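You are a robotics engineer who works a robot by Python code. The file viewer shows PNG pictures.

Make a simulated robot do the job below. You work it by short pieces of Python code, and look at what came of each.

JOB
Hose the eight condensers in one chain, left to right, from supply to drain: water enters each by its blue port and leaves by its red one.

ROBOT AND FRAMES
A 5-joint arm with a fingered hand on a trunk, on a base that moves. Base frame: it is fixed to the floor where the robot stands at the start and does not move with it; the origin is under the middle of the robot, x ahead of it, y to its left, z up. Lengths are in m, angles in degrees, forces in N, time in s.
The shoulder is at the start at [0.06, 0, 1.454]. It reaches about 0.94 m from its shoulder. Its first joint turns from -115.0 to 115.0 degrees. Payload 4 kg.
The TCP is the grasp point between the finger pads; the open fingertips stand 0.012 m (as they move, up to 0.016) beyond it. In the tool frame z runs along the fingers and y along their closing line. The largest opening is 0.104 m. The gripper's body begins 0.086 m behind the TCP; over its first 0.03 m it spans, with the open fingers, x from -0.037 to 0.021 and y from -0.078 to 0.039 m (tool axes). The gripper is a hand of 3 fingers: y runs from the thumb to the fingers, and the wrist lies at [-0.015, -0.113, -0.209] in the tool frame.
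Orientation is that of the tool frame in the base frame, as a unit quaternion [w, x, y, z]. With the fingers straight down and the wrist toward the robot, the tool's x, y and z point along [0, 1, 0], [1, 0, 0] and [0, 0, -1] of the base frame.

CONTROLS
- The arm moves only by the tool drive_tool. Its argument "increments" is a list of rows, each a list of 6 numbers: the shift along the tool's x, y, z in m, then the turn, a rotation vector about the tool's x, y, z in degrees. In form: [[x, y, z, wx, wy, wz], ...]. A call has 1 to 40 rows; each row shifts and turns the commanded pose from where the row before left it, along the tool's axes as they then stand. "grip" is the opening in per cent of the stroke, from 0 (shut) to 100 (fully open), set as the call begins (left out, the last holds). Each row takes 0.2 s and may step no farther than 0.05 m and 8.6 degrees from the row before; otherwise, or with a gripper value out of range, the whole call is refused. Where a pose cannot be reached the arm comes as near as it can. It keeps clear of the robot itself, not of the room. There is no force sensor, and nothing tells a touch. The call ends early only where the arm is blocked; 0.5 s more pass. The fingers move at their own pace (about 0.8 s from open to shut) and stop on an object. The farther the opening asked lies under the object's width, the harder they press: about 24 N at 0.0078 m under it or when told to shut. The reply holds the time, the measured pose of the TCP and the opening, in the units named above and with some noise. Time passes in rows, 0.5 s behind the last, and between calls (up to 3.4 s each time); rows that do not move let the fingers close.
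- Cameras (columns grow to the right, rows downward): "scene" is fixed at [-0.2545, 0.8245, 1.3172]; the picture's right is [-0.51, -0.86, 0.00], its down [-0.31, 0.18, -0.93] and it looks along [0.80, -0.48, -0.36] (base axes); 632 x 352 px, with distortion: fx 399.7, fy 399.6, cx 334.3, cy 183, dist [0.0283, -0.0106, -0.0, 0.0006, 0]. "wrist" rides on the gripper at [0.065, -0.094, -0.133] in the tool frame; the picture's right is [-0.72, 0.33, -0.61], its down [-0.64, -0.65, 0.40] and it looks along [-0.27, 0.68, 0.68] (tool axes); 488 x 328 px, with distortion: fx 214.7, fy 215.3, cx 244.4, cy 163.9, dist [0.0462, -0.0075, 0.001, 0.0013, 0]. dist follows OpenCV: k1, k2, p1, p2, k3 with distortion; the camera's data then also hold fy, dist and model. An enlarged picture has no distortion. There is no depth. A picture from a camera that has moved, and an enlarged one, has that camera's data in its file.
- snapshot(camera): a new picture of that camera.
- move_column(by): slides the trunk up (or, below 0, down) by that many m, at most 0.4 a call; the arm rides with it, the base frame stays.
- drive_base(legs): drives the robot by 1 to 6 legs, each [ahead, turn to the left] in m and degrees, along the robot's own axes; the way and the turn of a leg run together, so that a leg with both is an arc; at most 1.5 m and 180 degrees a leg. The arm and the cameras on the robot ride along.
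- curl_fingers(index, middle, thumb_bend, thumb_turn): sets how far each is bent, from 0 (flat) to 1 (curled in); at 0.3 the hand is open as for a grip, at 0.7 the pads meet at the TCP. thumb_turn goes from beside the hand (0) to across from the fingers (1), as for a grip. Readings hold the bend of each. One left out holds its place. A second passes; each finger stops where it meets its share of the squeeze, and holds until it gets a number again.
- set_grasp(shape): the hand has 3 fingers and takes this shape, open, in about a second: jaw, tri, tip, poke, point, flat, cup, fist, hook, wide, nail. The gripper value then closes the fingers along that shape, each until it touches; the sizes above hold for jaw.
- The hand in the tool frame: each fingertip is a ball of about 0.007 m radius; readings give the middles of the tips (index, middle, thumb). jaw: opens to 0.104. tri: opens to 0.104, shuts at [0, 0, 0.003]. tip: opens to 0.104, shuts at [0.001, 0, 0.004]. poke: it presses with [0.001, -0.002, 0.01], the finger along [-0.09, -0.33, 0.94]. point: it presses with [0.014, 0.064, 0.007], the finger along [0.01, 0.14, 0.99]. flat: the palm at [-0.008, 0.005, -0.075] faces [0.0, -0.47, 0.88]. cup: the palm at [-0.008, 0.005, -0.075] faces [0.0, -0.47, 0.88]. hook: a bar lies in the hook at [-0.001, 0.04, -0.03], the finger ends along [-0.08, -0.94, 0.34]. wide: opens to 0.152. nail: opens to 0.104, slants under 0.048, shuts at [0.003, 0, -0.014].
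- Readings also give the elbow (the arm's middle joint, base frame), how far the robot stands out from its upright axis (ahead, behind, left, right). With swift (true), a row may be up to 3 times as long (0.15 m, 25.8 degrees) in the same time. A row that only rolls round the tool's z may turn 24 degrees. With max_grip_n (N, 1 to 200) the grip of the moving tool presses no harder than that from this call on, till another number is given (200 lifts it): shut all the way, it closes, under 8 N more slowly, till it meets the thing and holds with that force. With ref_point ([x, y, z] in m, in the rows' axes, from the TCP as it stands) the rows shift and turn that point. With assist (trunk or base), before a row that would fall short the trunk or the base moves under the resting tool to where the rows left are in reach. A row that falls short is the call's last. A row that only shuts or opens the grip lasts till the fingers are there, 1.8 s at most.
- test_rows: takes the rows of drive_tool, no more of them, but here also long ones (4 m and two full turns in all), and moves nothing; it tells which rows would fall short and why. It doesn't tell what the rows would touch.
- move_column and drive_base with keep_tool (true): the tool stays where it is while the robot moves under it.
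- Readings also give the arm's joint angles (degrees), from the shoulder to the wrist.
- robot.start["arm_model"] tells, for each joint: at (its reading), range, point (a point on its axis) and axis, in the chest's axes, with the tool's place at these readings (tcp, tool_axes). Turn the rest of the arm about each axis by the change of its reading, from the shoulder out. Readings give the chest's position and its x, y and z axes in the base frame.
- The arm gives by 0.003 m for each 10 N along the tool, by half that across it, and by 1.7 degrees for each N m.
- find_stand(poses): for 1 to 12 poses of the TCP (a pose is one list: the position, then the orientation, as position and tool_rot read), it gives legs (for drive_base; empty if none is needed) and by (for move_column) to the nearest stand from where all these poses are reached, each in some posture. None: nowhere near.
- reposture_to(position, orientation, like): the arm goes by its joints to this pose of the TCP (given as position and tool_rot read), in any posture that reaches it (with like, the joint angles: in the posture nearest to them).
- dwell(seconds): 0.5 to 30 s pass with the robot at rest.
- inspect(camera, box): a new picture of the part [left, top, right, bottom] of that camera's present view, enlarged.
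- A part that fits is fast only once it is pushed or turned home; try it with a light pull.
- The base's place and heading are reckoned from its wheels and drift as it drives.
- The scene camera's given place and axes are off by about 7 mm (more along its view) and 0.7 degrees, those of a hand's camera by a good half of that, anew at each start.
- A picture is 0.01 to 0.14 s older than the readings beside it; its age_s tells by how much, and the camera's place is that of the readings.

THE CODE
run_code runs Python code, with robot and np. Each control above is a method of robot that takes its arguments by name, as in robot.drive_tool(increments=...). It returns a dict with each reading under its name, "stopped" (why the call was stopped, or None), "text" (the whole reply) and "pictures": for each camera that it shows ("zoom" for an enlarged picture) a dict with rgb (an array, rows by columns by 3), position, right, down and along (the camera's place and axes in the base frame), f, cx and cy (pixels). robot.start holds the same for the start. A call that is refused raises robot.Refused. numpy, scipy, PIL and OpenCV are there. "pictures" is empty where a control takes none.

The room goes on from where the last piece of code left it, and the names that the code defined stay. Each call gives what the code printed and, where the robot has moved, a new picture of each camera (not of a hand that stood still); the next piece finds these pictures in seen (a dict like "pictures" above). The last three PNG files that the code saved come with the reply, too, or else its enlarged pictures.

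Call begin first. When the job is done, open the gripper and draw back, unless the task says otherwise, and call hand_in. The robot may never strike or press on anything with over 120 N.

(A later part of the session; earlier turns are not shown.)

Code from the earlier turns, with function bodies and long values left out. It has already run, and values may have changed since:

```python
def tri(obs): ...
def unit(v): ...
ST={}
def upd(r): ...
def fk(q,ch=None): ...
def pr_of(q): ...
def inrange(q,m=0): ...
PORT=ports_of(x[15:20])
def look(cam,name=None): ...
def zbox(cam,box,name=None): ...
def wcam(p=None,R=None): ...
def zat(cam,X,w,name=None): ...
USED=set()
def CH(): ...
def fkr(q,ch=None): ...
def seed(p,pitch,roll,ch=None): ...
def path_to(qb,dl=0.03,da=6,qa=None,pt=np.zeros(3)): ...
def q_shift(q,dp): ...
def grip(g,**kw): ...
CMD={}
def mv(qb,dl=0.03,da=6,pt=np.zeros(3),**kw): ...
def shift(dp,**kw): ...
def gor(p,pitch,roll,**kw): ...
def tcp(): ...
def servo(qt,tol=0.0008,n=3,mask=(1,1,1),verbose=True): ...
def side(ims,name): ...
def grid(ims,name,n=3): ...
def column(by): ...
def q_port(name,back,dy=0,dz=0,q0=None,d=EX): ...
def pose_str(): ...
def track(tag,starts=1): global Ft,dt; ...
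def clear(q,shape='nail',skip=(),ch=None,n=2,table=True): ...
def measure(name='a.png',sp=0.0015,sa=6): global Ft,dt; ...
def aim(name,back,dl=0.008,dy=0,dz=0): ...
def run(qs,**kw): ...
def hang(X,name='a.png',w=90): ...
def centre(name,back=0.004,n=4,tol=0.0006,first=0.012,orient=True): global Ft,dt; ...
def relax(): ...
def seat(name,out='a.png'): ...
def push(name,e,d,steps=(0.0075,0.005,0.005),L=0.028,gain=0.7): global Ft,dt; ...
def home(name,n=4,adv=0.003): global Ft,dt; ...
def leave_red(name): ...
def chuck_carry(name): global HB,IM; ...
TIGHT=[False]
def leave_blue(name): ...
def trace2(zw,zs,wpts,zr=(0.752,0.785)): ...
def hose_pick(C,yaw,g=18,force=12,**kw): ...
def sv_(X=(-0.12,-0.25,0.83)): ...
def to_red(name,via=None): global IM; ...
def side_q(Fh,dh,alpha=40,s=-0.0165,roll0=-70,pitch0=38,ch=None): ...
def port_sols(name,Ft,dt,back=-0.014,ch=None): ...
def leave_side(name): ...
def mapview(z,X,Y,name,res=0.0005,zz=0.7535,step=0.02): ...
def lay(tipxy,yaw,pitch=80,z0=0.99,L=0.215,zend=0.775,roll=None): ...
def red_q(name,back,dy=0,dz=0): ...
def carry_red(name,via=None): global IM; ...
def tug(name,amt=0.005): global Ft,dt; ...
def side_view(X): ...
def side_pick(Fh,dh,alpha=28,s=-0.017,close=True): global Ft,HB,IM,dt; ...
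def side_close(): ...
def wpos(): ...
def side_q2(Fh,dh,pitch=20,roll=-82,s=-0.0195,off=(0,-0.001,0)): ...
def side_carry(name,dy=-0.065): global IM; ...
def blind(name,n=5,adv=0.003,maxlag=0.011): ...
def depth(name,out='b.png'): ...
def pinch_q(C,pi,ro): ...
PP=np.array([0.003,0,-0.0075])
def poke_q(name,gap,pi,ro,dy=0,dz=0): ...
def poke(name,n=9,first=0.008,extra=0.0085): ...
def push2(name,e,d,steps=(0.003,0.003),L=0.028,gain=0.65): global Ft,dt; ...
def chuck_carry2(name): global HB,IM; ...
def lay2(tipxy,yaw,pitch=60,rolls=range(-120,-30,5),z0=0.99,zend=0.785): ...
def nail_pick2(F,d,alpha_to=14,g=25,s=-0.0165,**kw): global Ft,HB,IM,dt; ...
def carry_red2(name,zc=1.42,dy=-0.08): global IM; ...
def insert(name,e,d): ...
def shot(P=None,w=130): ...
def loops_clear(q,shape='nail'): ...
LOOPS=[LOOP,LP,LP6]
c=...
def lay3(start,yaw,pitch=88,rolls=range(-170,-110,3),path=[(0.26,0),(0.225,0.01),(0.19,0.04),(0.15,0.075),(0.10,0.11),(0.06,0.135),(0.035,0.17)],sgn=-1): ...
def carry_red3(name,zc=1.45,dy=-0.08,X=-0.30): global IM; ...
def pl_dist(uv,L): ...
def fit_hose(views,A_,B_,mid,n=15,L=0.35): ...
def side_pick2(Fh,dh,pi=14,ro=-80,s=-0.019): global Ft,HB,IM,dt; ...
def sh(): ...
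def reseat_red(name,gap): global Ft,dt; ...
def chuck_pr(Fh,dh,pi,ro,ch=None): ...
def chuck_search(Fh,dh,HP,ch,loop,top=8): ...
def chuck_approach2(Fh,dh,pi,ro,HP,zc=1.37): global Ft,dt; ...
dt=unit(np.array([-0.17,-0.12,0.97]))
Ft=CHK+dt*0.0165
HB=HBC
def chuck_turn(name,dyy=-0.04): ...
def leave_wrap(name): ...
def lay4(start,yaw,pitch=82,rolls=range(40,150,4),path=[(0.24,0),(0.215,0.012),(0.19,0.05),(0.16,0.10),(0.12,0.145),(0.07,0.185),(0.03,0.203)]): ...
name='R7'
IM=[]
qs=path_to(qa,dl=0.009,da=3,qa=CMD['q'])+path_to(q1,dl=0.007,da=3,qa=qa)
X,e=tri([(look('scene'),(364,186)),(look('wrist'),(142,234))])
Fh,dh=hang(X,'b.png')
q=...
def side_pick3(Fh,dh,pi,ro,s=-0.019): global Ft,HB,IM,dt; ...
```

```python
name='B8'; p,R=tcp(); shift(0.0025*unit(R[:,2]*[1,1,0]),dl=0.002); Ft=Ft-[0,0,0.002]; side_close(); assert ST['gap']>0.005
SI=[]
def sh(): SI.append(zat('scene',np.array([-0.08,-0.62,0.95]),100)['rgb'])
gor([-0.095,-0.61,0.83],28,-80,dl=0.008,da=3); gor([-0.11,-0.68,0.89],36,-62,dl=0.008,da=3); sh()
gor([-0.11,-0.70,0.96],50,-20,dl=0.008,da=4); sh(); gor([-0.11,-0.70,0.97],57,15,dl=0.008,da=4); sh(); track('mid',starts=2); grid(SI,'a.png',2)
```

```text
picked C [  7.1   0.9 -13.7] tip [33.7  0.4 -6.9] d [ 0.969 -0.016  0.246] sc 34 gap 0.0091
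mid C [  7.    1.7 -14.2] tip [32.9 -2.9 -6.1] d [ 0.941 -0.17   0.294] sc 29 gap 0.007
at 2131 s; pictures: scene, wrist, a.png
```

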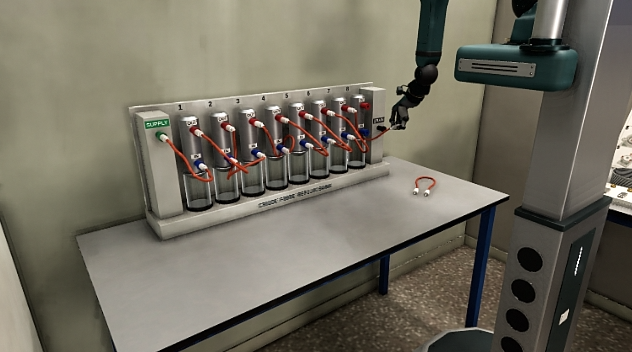

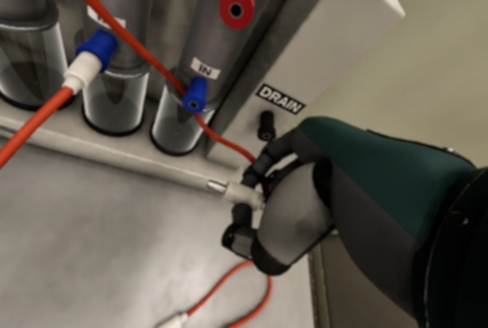

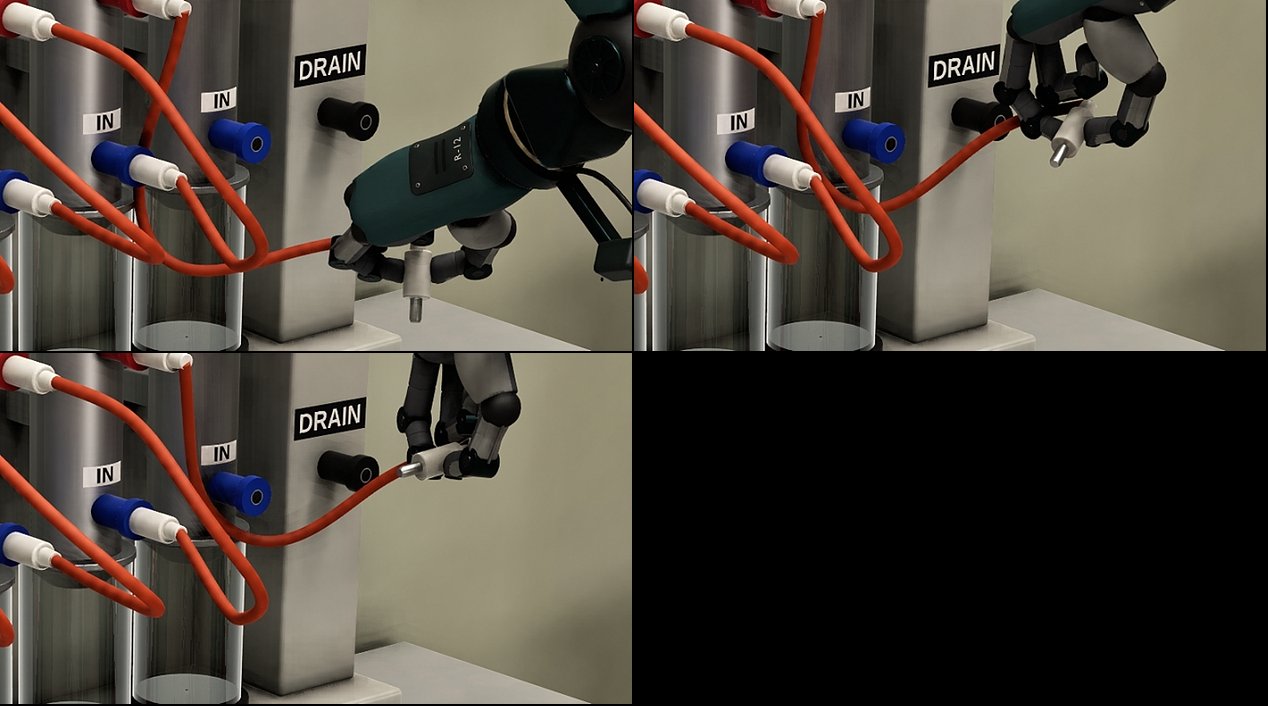

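```python
SI=[]; IM=[]
gor([-0.14,-0.69,1.0],62,40,dl=0.007,da=3.5); sh(); track('a',starts=2)
gor([-0.15,-0.68,1.0],68,70,dl=0.007,da=3.5); sh(); track('b',starts=2)
gor([-0.14,-0.67,0.99],72,98,dl=0.007,da=3.5); sh(); measure('b.png',sa=8); grid(SI,'a.png',2); print(ST['gap'],loops_clear(CMD['q']))
```

```text
a C [  7.3   1.3 -15.1] tip [32.8 -3.4 -6. ] d [ 0.928 -0.171  0.331] sc 30 gap 0.0069
b C [  7.2   1.5 -15.4] tip [32.9 -3.8 -6.9] d [ 0.932 -0.191  0.308] sc 33 gap 0.0064
score 46.3 shift [0.9 0.1]
C [  7.6   0.8 -16.4] tip [33.2 -4.5 -7.9] d [ 0.932 -0.193  0.308]
0.0063 133
at 2139 s; pictures: scene, wrist, b.png, a.png
```

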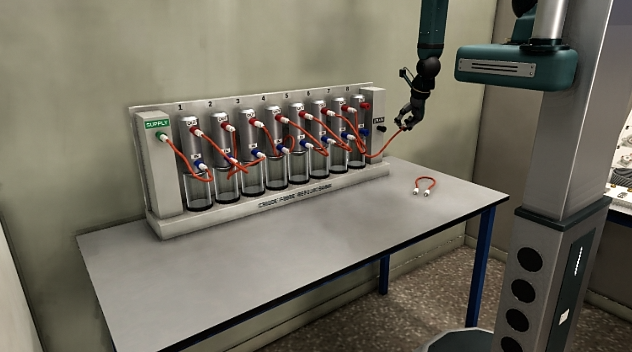

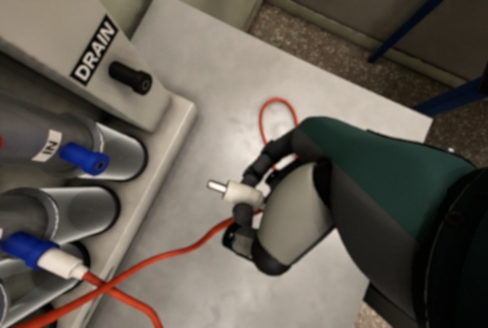

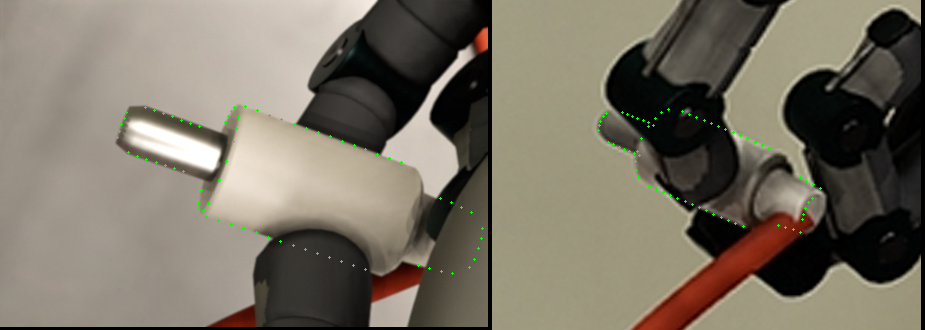

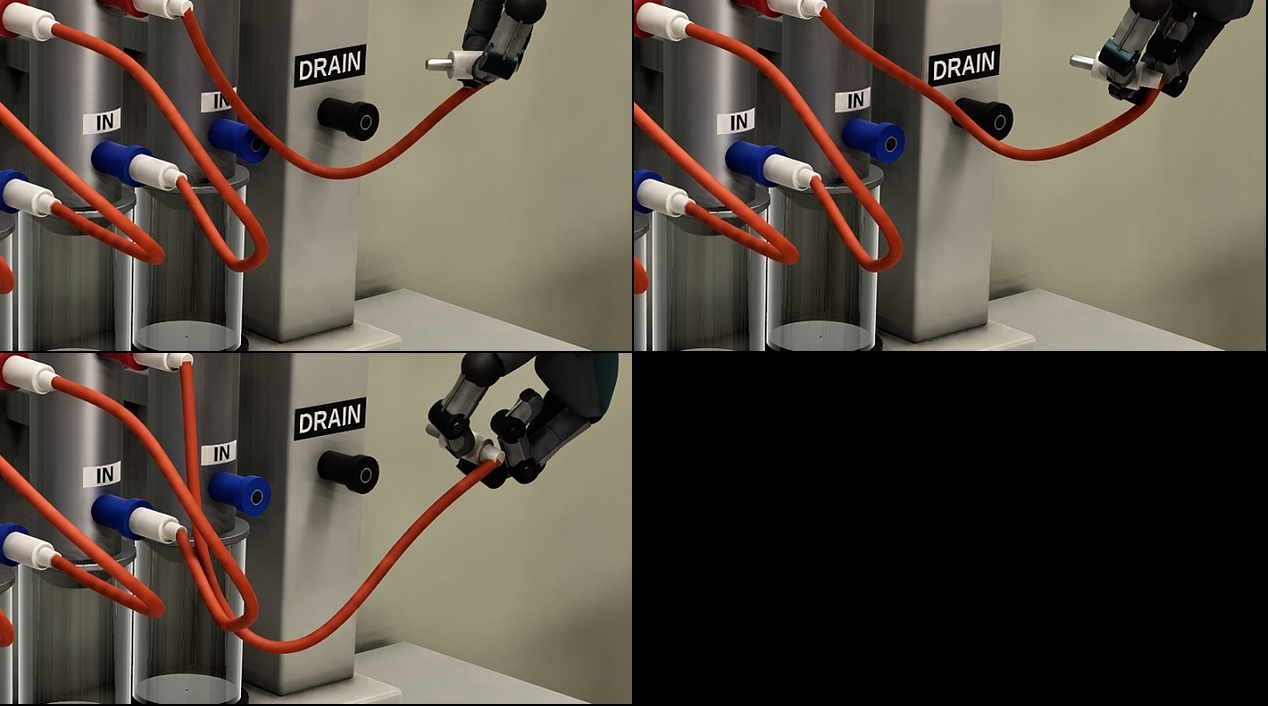

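```python
S=[q for q in port_sols(name,Ft,dt,back=0.04) if inrange(q,1) and q[4]>0]; print([(q.round(),np.round(pr_of(q))) for q in S])
q=S[0]; qs=path_to(q,dl=0.006,da=3,qa=CMD['q'],pt=Ft); c=min(clear(x,'nail')[0] for x in qs); cf=clear(q_port(name,-0.014,q0=q),'nail',n=4); print(len(qs),c,'final',cf); assert c[0]>8 and cf[1][0]>8
run(qs); upd(robot.dwell(seconds=1)); measure('b.png'); print(ST['gap'])
aim(name,0.022,dl=0.004); TIGHT[0]=False; e,d=centre(name,tol=0.0007,n=5); zat('scene',PORT[name]+[-0.05,0.03,0],110,'w.png');
```

```text
[(array([  0.,  65., 102.,   6., 110.]), array([ 83., 110.]))]
17 (40, 'R8', 18) final [(6, 'c8', 18), (7, 'B8', 20), (16, 'R8', 1), (22, 'blkD', 18)]
Traceback (most recent call last):
  File "code247", line 2, in <module>
    q=S[0]; qs=path_to(q,dl=0.006,da=3,qa=CMD['q'],pt=Ft); c=min(clear(x,'nail')[0] for x in qs); cf=clear(q_port(name,-0.014,q0=q),'nail',n=4); print(len(qs),c,'final',cf); assert c[0]>8 and cf[1][0]>8
                                                                                                                                                                                     ^^^^^^^^^^^^^^^^^^^^^
AssertionError
at 2139 s; pictures: none, as the robot has not moved
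```

```python
dd=np.array([np.cos(np.radians(6)),0,np.sin(np.radians(6))])
q=q_port(name,0.04,q0=S[0],d=dd); cf=clear(q_port(name,-0.016,q0=q,d=dd),'nail',n=4); qs=path_to(q,dl=0.006,da=3,qa=CMD['q'],pt=Ft); c=min(clear(x,'nail')[0] for x in qs); print(q.round(),c,cf); assert c[0]>8 and cf[1][0]>12
run(qs); upd(robot.dwell(seconds=1)); measure('b.png'); print(ST['gap'])
aim(name,0.022,dl=0.004); TIGHT[0]=False; e,d=centre(name,tol=0.0007,n=5,orient=False); zat('scene',PORT[name]+[-0.05,0.03,0],110,'w.png');
```

```text
[  0.  65. 105.  -4. 110.] (50, 'R8', 18) [(5, 'B8', 20), (13, 'c8', 18), (23, 'R8', 1), (26, 'blkD', 18)]
score 44.5 shift [ 0.6 -0.2]
C [  7.5   0.7 -14.8] tip [33.4 -1.6 -5.9] d [ 0.942 -0.086  0.325]
0.006
tip-port [-11.1   0.3   0.4] yaw -1.7 pitch 2.1 | shift [ 1.4 -0.3  0.1] sc 23/46 | hand tip [32.3 -2.  -5.3] d [ 0.93 -0.12  0.34] gap 0.0062 | X -38.8 lag [ 2.   0.6 -0.6]
tip-port [-3.9 -0.1  0.2] yaw -2.0 pitch 2.5 | shift [ 1.6 -0.1  0.1] sc 26/47 | hand tip [32.5 -2.3 -5.9] d [ 0.94 -0.13  0.33] gap 0.0062 | X -31.7 lag [ 1.6  1.2 -1.4]
at 2147 s; pictures: scene, wrist, b.png, a.png, w.png
```

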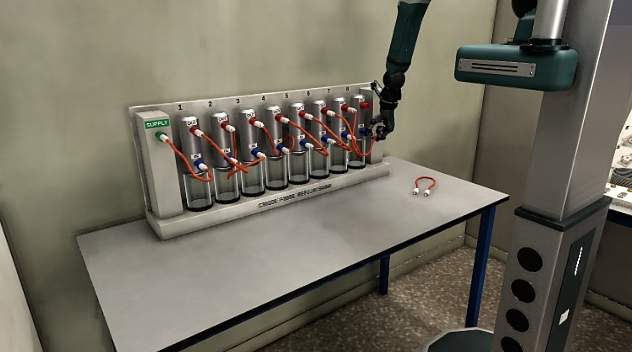

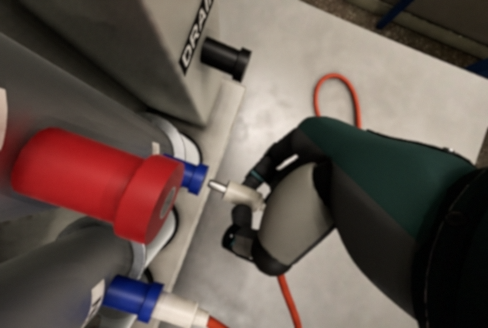

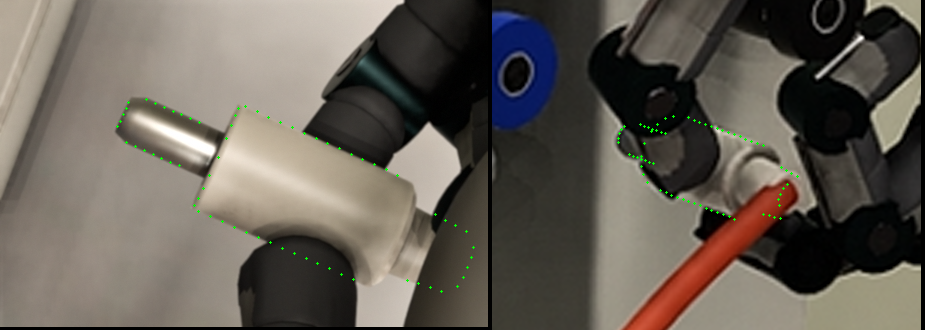

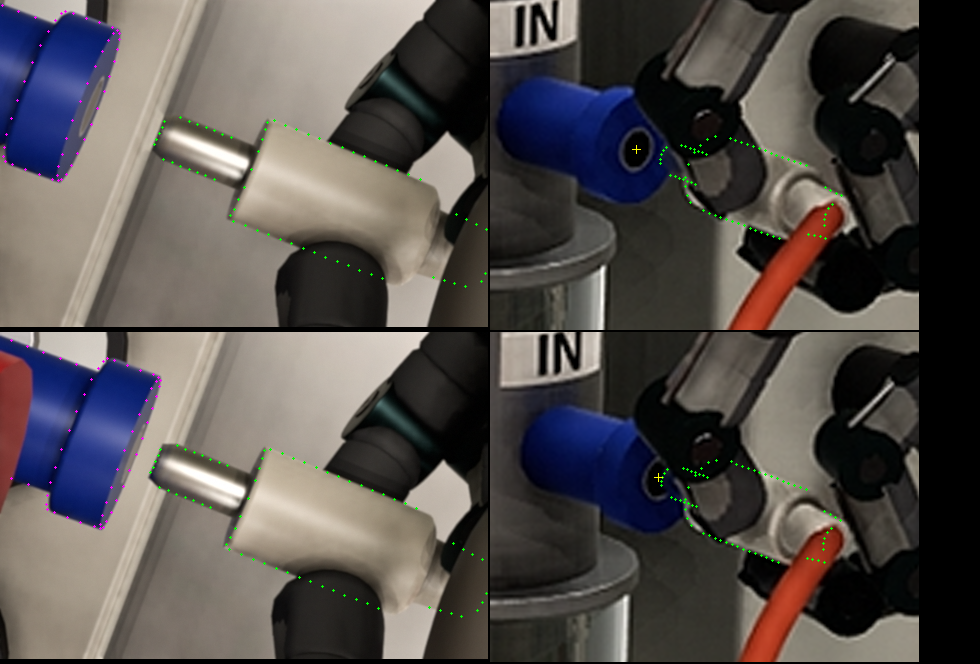

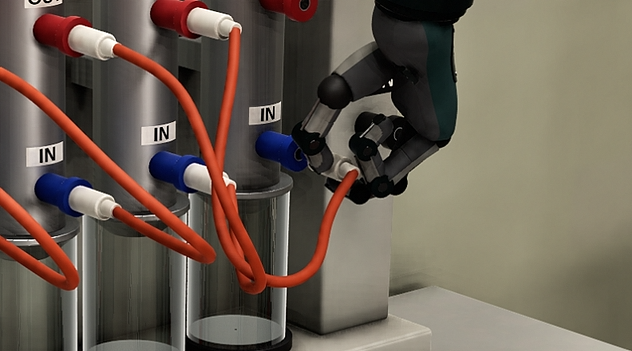

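```python
e,d=push(name,e,d,steps=(0.0075,0.004),gain=0.5)
if push.ok: blind(name,7,adv=0.003,maxlag=0.0085); print(clear(ST['q'],n=3))
```

```text
tip-port [ 2.5  0.1 -0.2] yaw -3.0 pitch 1.1 | shift [ 1.4 -0.1  0.1] sc 19/45 | hand tip [32.3 -1.2 -5.4] d [ 0.94 -0.1   0.34] gap 0.0061 | X -25.1 lag [ 0.8  1.6 -0.1]
tip-port [ 4.3  0.2 -1.1] yaw 0.5 pitch 1.5 | shift [1.9 0.1 0.2] sc 19/45 | hand tip [30.9 -1.7 -5.6] d [ 0.92 -0.15  0.37] gap 0.0057 | X -22.0 lag [-0.1  1.2 -1.4]
tip [ 5.2 -0.2 -0.9] X -21.1 lag [-0.5  1.3 -1. ] 0.005
tip [ 6.7  0.5 -2. ] X -19.6 lag [-1.6  1.8 -2.3] 0.0046
tip [ 8.1  1.6 -3.6] X -18.2 lag [-2.7  3.  -2.8] 0.0044
tip [ 9.8  0.9 -4.2] X -16.4 lag [-3.9  2.1 -3.6] 0.004
tip [10.8 -0.3 -4.6] X -15.5 lag [-6.2  2.  -5.1] 0.0026
tip [10.8 -0.5 -5. ] X -15.5 lag [-8.9  1.9 -5.6] 0.0022
[(8, 'B8', 20), (13, 'c8', 18), (25, 'blkD', 18)]
at 2154 s; pictures: scene, wrist, a.png
```

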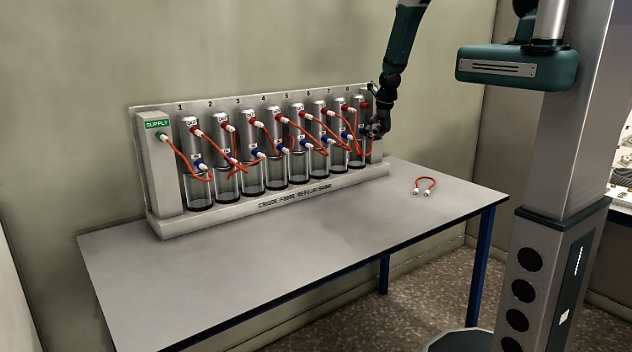

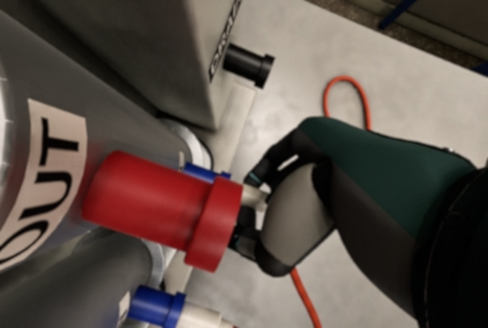

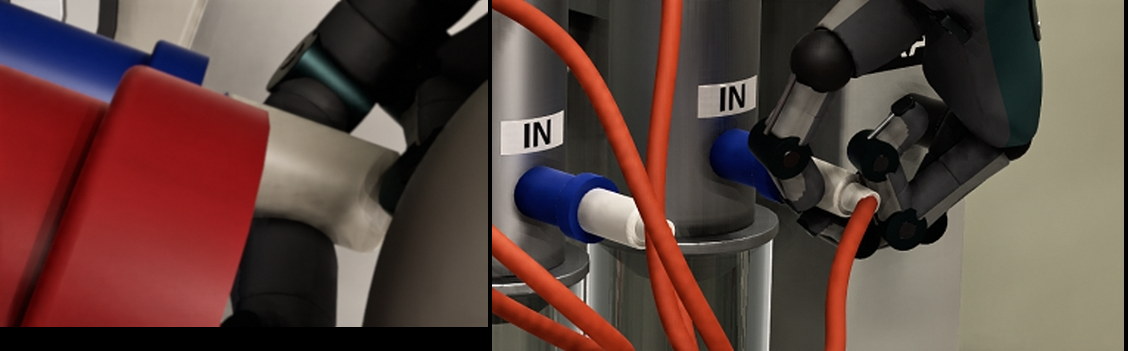

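```python
import inspect as _i
print(tcp()[0], (tcp()[0]-fkr(CMD['q'])[0])*1000, pr_of(CMD['q']), ST['gap'], Ft, dt, PORT['B8'])
depth('B8'); zat('wrist',PORT['B8']-[0.02,0,0],130,'a.png');
```

```text
[-0.0155 -0.6336  0.9323] [-8.9378  1.9458 -5.5647] (np.float64(76.50663094623408), np.float64(109.54459860369846)) 0.0022 [ 0.018   0.0004 -0.0108] [ 0.9177 -0.1483  0.3685] [ 0.     -0.6456  0.949 ]
at 2154 s; pictures: b.png, a.png
```

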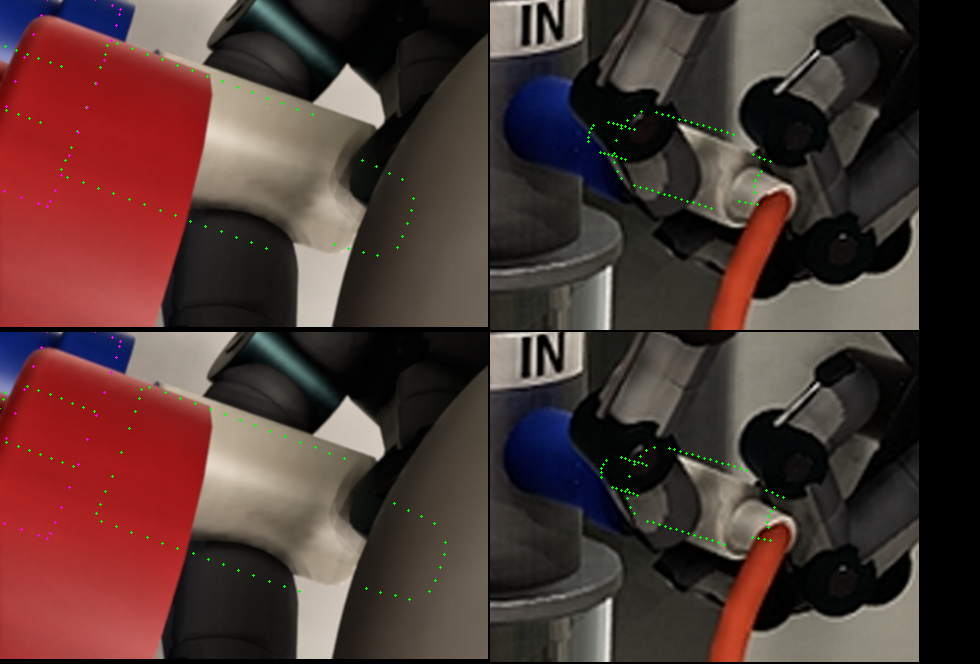

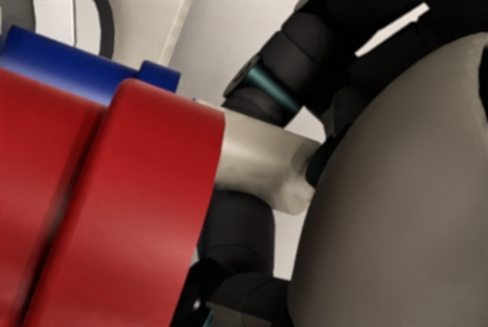

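```python
print('cam',wcam()['position'], clear(CMD['q'],skip=('B8',),n=4))
shift([-0.004,0,0],dl=0.002); print(tcp()[0],(tcp()[0]-fkr(CMD['q'])[0])*1000,ST['gap'])
shift([-0.003,0,0],dl=0.002); print(tcp()[0],(tcp()[0]-fkr(CMD['q'])[0])*1000,ST['gap'])
depth('B8'); zat('scene',PORT['B8']-[0.02,0,-0.05],150,'a.png');
```

```text
cam [ 0.0051 -0.6613  1.1097] [(15, 'c8', 18), (17, 'R8', 1), (23, 'blkD', 18), (30, 'D', 26)]
[-0.013  -0.6312  0.9331] [-2.5381  3.0686 -3.7481] 0.0014
[-0.0139 -0.6308  0.9333] [-0.6805  3.2662 -3.2888] 0.0008
at 2156 s; pictures: scene, wrist, b.png, a.png
```

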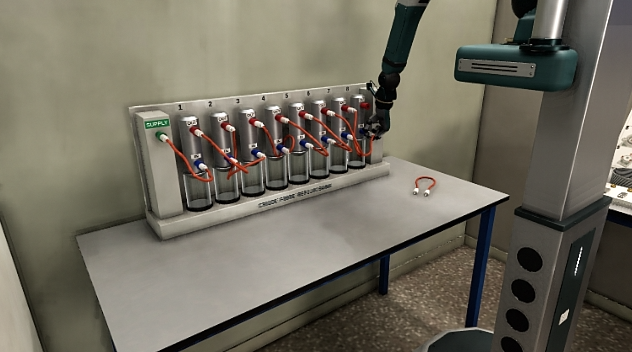

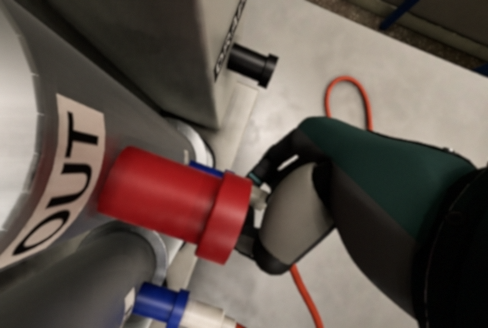

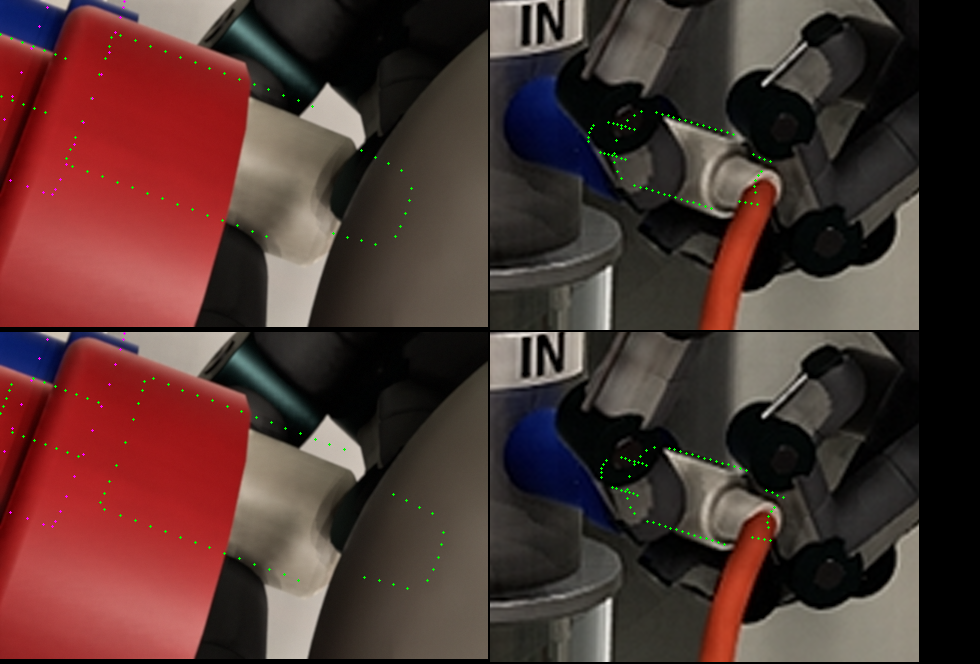

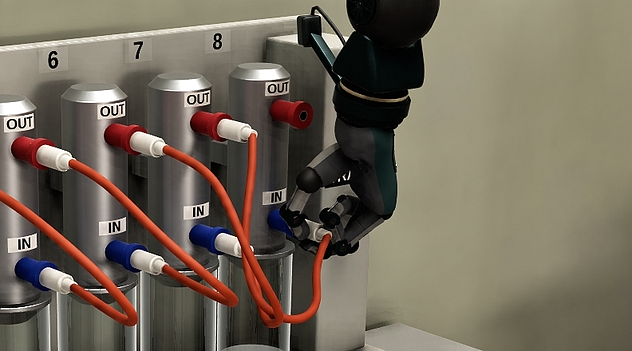

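```python
relax(); print((tcp()[0]-fkr(CMD['q'])[0])*1000)
grip(32); upd(robot.dwell(seconds=0.5)); print(tcp()[0],(tcp()[0]-fkr(CMD['q'])[0])*1000,ST['gap'])
depth('B8')
```

```text
[-0.1856  2.2514 -1.4808]
[-0.0153 -0.633   0.938 ] [-0.217  -0.9037  2.5947] 0.0331
at 2158 s; pictures: scene, wrist, b.png
```

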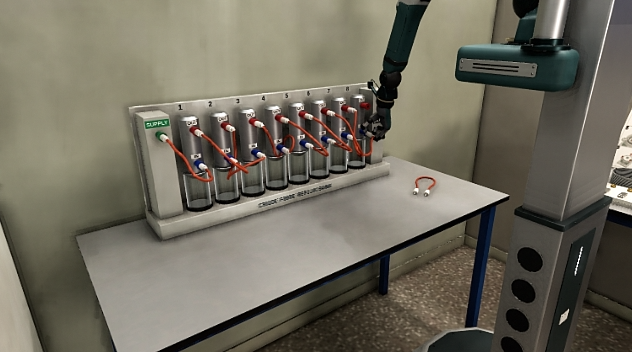

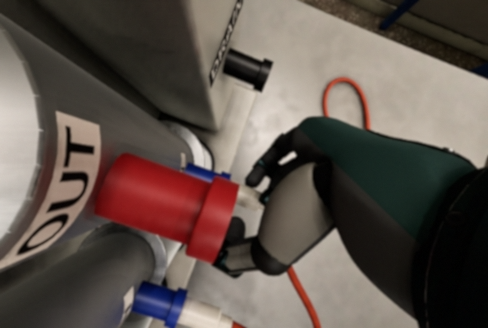

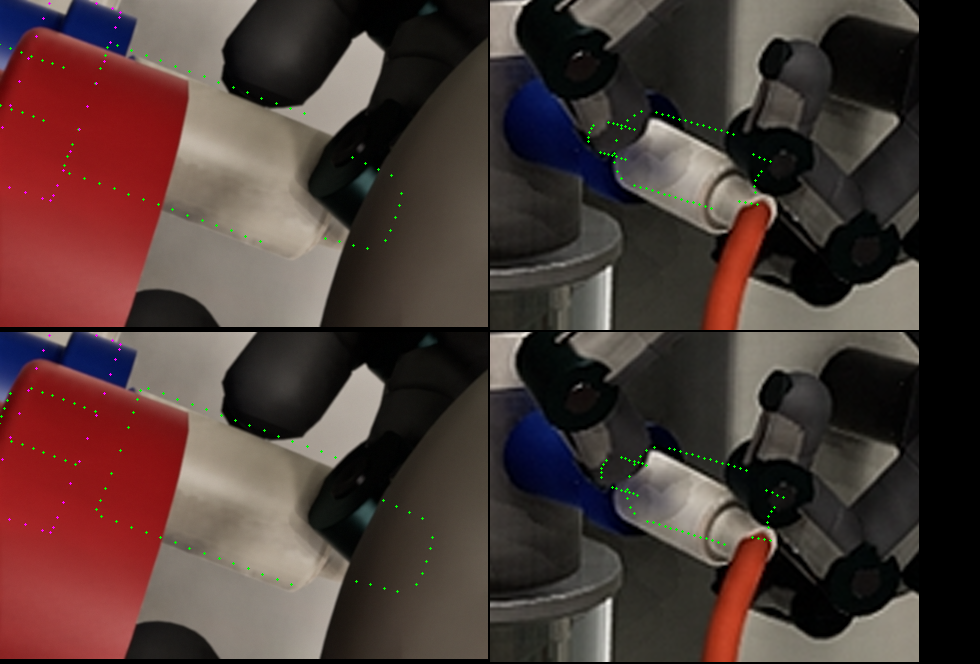

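```python
p,R=tcp(); shift(-0.012*R[:,2]+[0,-0.003,0],dl=0.004); print((tcp()[0]-fkr(CMD['q'])[0])*1000)
s0=zat('scene',PORT['B8']-[0.02,0,0],60)['rgb']
shift(-0.024*R[:,2]+[-0.004,-0.002,0],dl=0.006); print((tcp()[0]-fkr(CMD['q'])[0])*1000, clear(CMD['q'],skip=('B8',),n=3))
side([s0,zat('scene',PORT['B8']-[0.02,0,0],60)['rgb']],'a.png')
```

```text
[-1.2321  1.1973 -1.9203]
[ 0.5668  0.142  -0.9684] [(31, 'R8', 0), (37, 'blkD', 18), (44, 'D', 25)]
at 2161 s; pictures: scene, wrist, a.png
```

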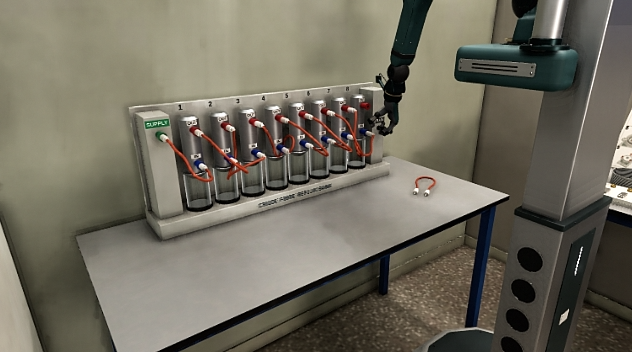

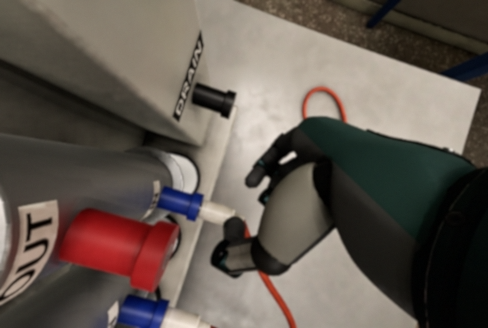

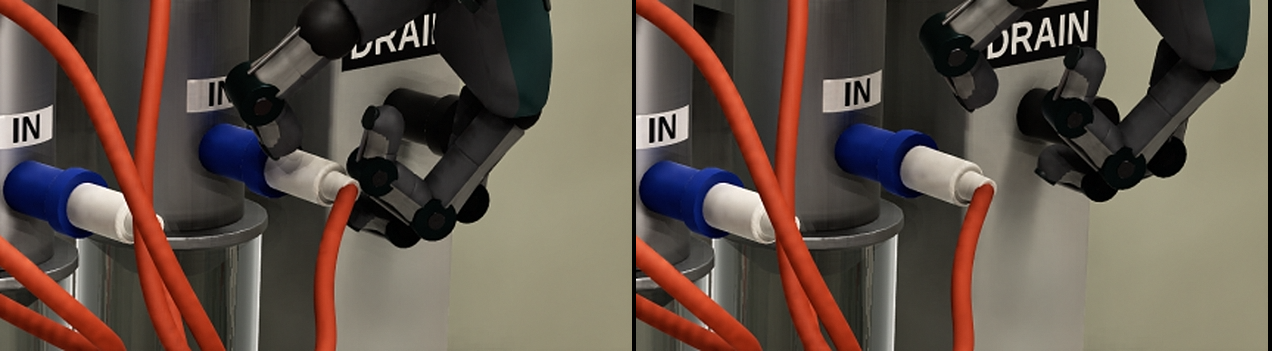

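```python
shift([-0.04,-0.035,0.03],dl=0.012); USED.add('B8'); TIGHT[0]=False
gor(PORT['B8']+[-0.11,-0.085,0.06],58,30,dl=0.015,da=8)
IM=[]
for n in ('B8','R7','B7'): seat(n,None); IM+=seat.im
grid(IM,'a.png',2)
```

```text
B8 face gap mm [-0.7  0.   0.2] [ 0.998 -0.017  0.058] sc 19 55
R7 face gap mm [-1.8  0.8  0.2] [0.999 0.029 0.026] sc 0 26
B7 face gap mm [-0.   0.1 -0.1] [ 1.    -0.016  0.005] sc 11 39
at 2165 s; pictures: scene, wrist, a.png
```

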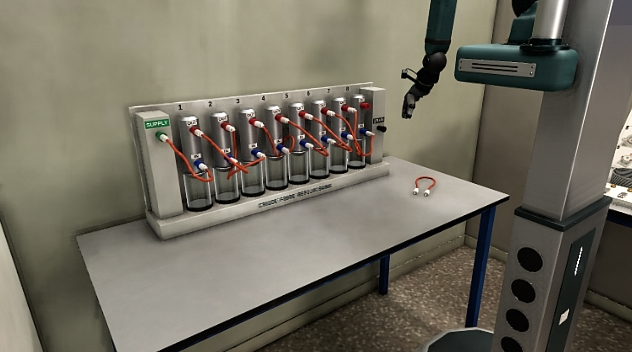

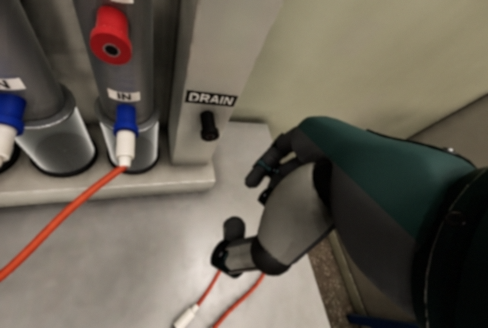

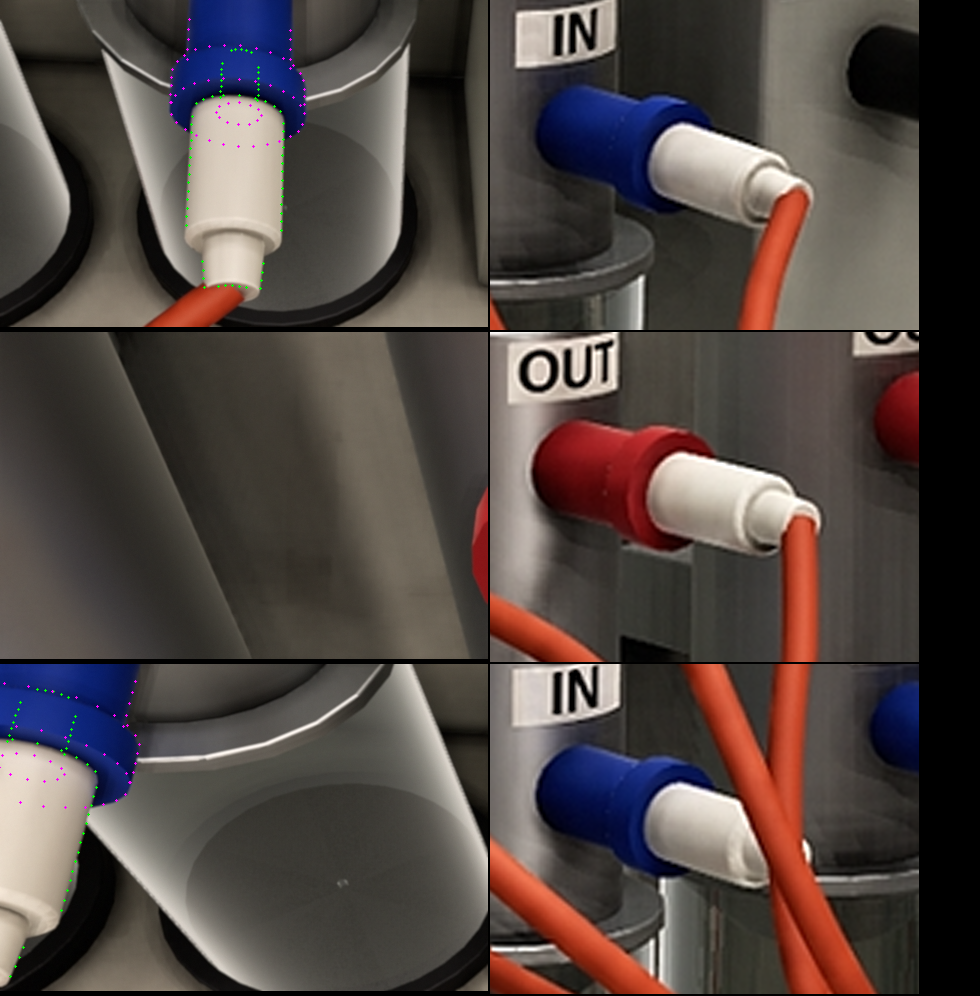

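```python
print(PP, LOOPS)
for pi,ro in ((25,155),(25,140),(30,120)):
    try:
        q=poke_q('B8',0.0,pi,ro); print(pi,ro,q.round(),clear(q,skip=('B8',),n=3),loops_clear(q))
    except Exception as e: print(pi,ro,e)
print(CMD['q'].round(),pr_of(CMD['q']),tcp()[0])
```

```text
[ 0.003   0.     -0.0075] [array([[-0.04 , -0.092,  0.949],
       [-0.08 , -0.09 ,  0.955],
       [-0.115, -0.08 ,  0.96 ],
       [-0.152, -0.07 ,  0.963],
       [-0.175, -0.057,  0.974],
       [-0.182, -0.044,  0.997],
       [-0.165, -0.03 ,  1.025],
       [-0.1  , -0.01 ,  1.04 ],
       [-0.04 ,  0.   ,  1.049]]), array([[-0.04 , -0.277,  1.049],
       [-0.11 , -0.28 ,  1.035],
       [-0.17 , -0.29 ,  1.   ],
       [-0.19 , -0.315,  0.965],
       [-0.16 , -0.345,  0.945],
       [-0.1  , -0.365,  0.945],
       [-0.04 , -0.369,  0.949]]), array([[-0.04  , -0.3692,  1.049 ],
       [-0.11  , -0.3722,  1.035 ],
       [-0.17  , -0.3822,  1.    ],
       [-0.19  , -0.4072,  0.965 ],
       [-0.16  , -0.4372,  0.945 ],
       [-0.1   , -0.4572,  0.945 ],
       [-0.04  , -0.4612,  0.949 ]]), array([[-0.04 , -0.461,  1.049],
       [-0.11 , -0.465,  1.035],
       [-0.16 , -0.49 ,  1.   ],
       [-0.185, -0.52 ,  0.945],
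       [-0.15 , -0.545,  0.915],
       [-0.09 , -0.553,  0.925],
       [-0.04 , -0.553,  0.949]])]
25 155 [ -2.  87. 104. -77. 155.] [(63, 'c8', 24), (69, 'R8', 22), (71, 'pB7', 22)] 76
25 140 [ -1.  87. 104. -77. 140.] [(63, 'c8', 24), (65, 'pB7', 22), (68, 'D', 25)] 69
30 120 [  1.  83. 107. -70. 120.] [(58, 'pB7', 22), (59, 'D', 25), (62, 'c8', 24)] 62
[ 13.  52. 123. -27.  30.] (np.float64(58.00000000000003), np.float64(29.999999999999996)) [-0.1089 -0.7303  1.007 ]
at 2165 s; pictures: none, as the robot has not moved
```

```python
q1=poke_q('B8',0.06,25,155)
gor([-0.13,-0.72,1.0],45,100,dl=0.015,da=8)
grip(0,max_grip_n=24)
print(min(clear(q)[0] for q in path_to(q1,0.015,7,qa=CMD['q'])), min(loops_clear(q) for q in path_to(q1,0.015,7,qa=CMD['q'])))
mv(q1,dl=0.015,da=7)
q2=poke_q('B8',0.015,25,155); mv(q2,dl=0.008); servo(q2)
side([zat('wrist',PORT['B8']-[0.035,0,0],110)['rgb'],zat('scene',PORT['B8']-[0.035,0,0],70)['rgb']],'a.png')
```

```text
(55, 'pB8', 24) 85
servo err [ 0.1  0.2 -0. ]
at 2175 s; pictures: scene, wrist, a.png
```

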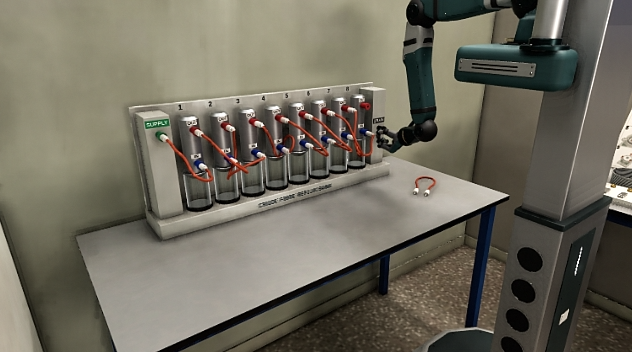

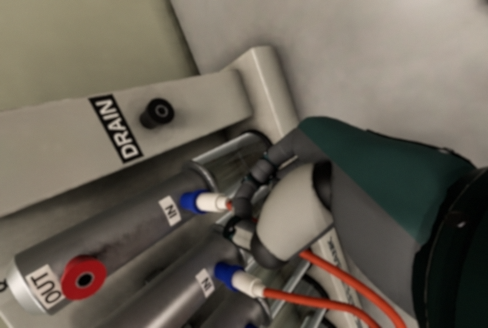

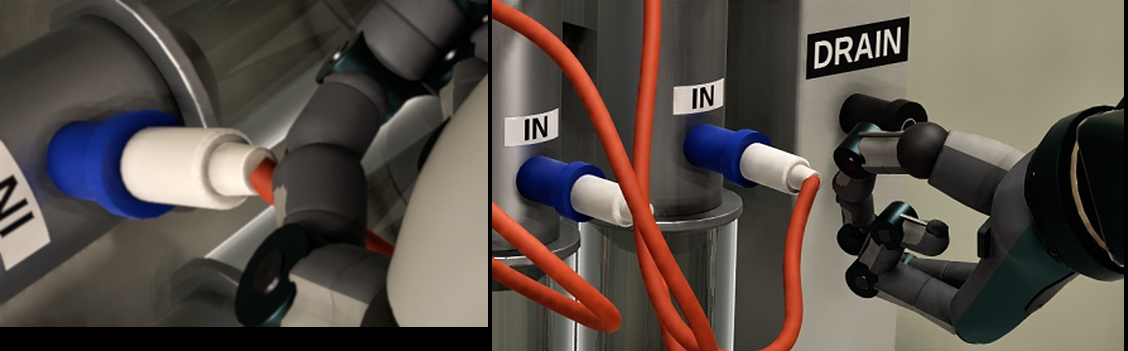

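```python
shift([0,0,-0.001]); poke('B8',n=7,extra=0.006)
shift([-0.008,0,0],dl=0.003); shift([-0.022,0,0],dl=0.008); seat('B8','c.png')
```

```text
pad [-43.7   1.9  -0.3] lag [-0.7  1.4 -1.9]
pad [-42.2   0.4  -0.1] lag [-0.4  1.6 -3.1]
pad [-42.3  -0.4  -1.1] lag [-2.8  0.9 -2.7]
pad [-40.9  -0.1  -1.7] lag [-3.8  0.6 -5.5]
pad [-39.8  -1.3  -1.5] lag [-5.6 -0.8 -5.6]
pad [-39.5  -1.1  -2.9] lag [-8.  -1.3 -5.6]
B8 face gap mm [ 0.1 -0.1  0.2] [ 1.    -0.006  0.005] sc 15 57
at 2184 s; pictures: scene, wrist, a.png, b.png, c.png
```

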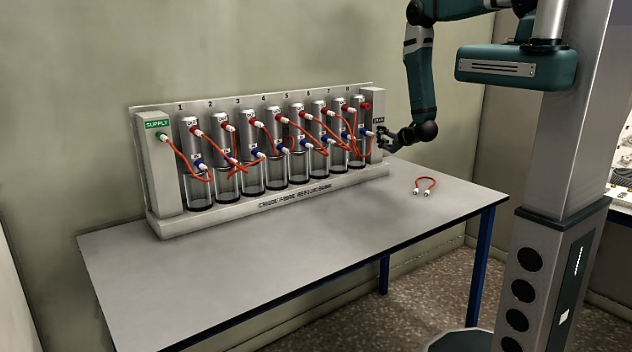

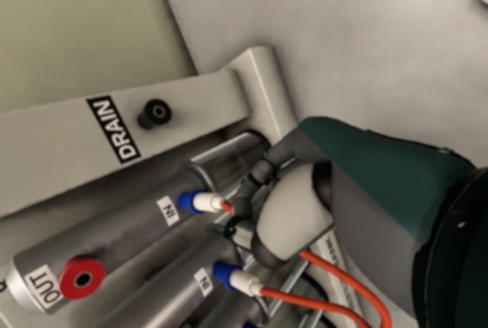

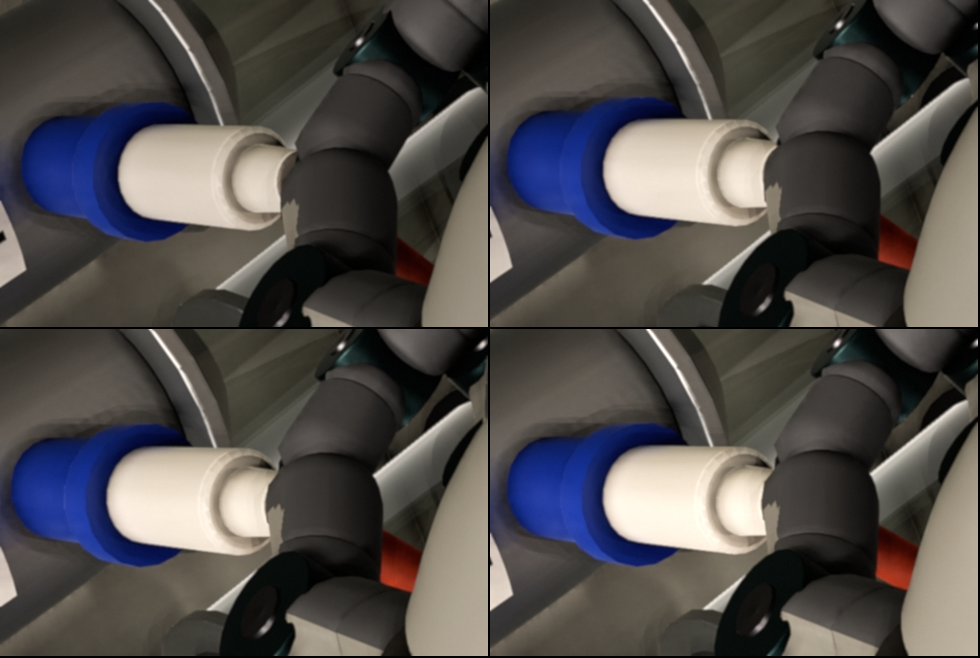

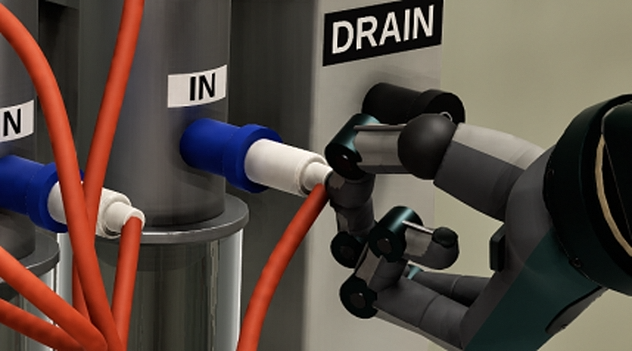

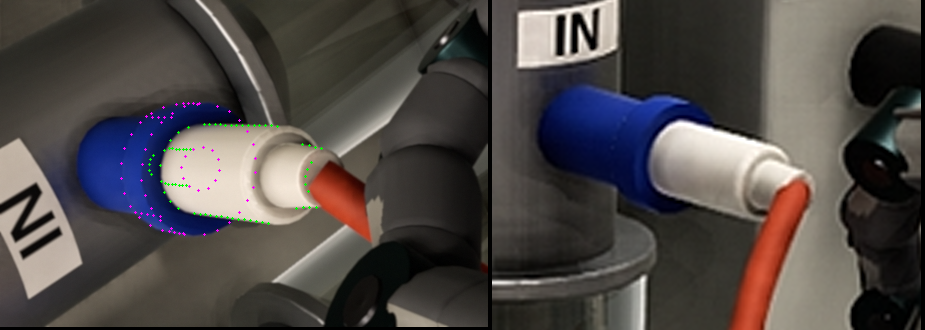

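```python
print(ST['cp'])
for dz in (0,0.06,0.08):
  for pi,ro in ((25,155),(20,150),(30,155),(15,150)):
    ch=CH(); ch2=(ch[0]+[0,0,dz],ch[1])
    C=PORT['R7']+[-0.0395,0,0]; P=C.copy()
    for _ in range(3): q=seed(P,pi,ro,ch2); p,R=fk(q,ch2); P=C-R@PP
    print(dz,pi,ro,q.round(),inrange(q,1),clear(q,skip=('R7',),ch=ch2,n=3))
zat('scene',PORT['R7']-[0.06,0,0.05],130,'a.png');
```

```text
[ 0.3552 -0.1204  1.3892]
0 25 155 [-12.  70. 118. -73. 155.] True [(50, 'pB7', 29), (62, 'c7', 24), (66, 'B7', 25)]
0 20 150 [-11.  74. 116. -80. 150.] True [(47, 'pB7', 29), (61, 'c7', 24), (65, 'B7', 25)]
0 30 155 [-12.  67. 120. -67. 155.] True [(54, 'pB7', 29), (63, 'c7', 24), (68, 'B7', 25)]
0 15 150 [-11.  77. 114. -86. 150.] True [(43, 'pB7', 29), (59, 'c7', 25), (64, 'B7', 25)]
0.06 25 155 [-12.  80. 109. -75. 155.] True [(50, 'pB7', 29), (62, 'c7', 24), (66, 'B7', 25)]
0.06 20 150 [-11.  84. 107. -81. 150.] True [(47, 'pB7', 29), (61, 'c7', 24), (65, 'B7', 25)]
0.06 30 155 [-12.  77. 111. -69. 155.] True [(54, 'pB7', 29), (63, 'c7', 24), (68, 'B7', 25)]
0.06 15 150 [-11.  87. 104. -86. 150.] True [(43, 'pB7', 29), (59, 'c7', 25), (64, 'B7', 25)]
0.08 25 155 [-12.  84. 106. -75. 155.] True [(50, 'pB7', 29), (62, 'c7', 24), (66, 'B7', 25)]
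0.08 20 150 [-11.  87. 103. -81. 150.] True [(47, 'pB7', 29), (61, 'c7', 24), (65, 'B7', 25)]
0.08 30 155 [-12.  81. 108. -69. 155.] True [(54, 'pB7', 29), (63, 'c7', 24), (68, 'B7', 25)]
0.08 15 150 [-11.  91. 100. -86. 150.] True [(43, 'pB7', 29), (59, 'c7', 25), (64, 'B7', 25)]
at 2186 s; pictures: a.png
```

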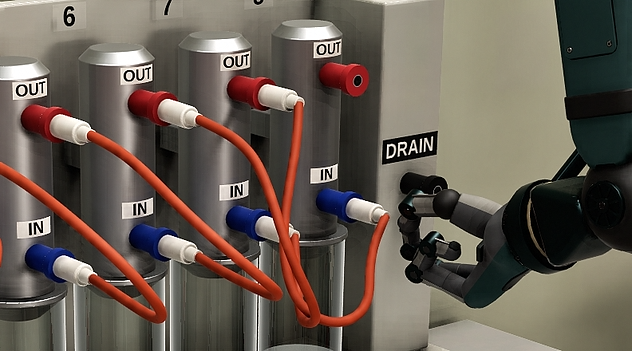

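```python
q1=poke_q('R7',0.06,30,155); q2=poke_q('R7',0.015,30,155); print(loops_clear(q1),loops_clear(q2),loops_clear(poke_q('R7',0,30,155)))
shift([-0.03,0,0.0],dl=0.01); shift([-0.01,0,0.10],dl=0.015)
print(min(loops_clear(q) for q in path_to(q1,0.015,7,qa=CMD['q'])))
mv(q1,dl=0.015); mv(q2,dl=0.008); servo(q2); upd(robot.dwell(seconds=0.5)); seat('R7','b.png'); zat('scene',PORT['R7']-[0.06,0,0.05],130,'a.png');
```

```text
68 64 58
68
servo err [ 0.2 -0.2  0.6]
R7 face gap mm [-0.7 -0.3 -0. ] [1.    0.01  0.021] sc 16 59
at 2199 s; pictures: scene, wrist, b.png, a.png
```

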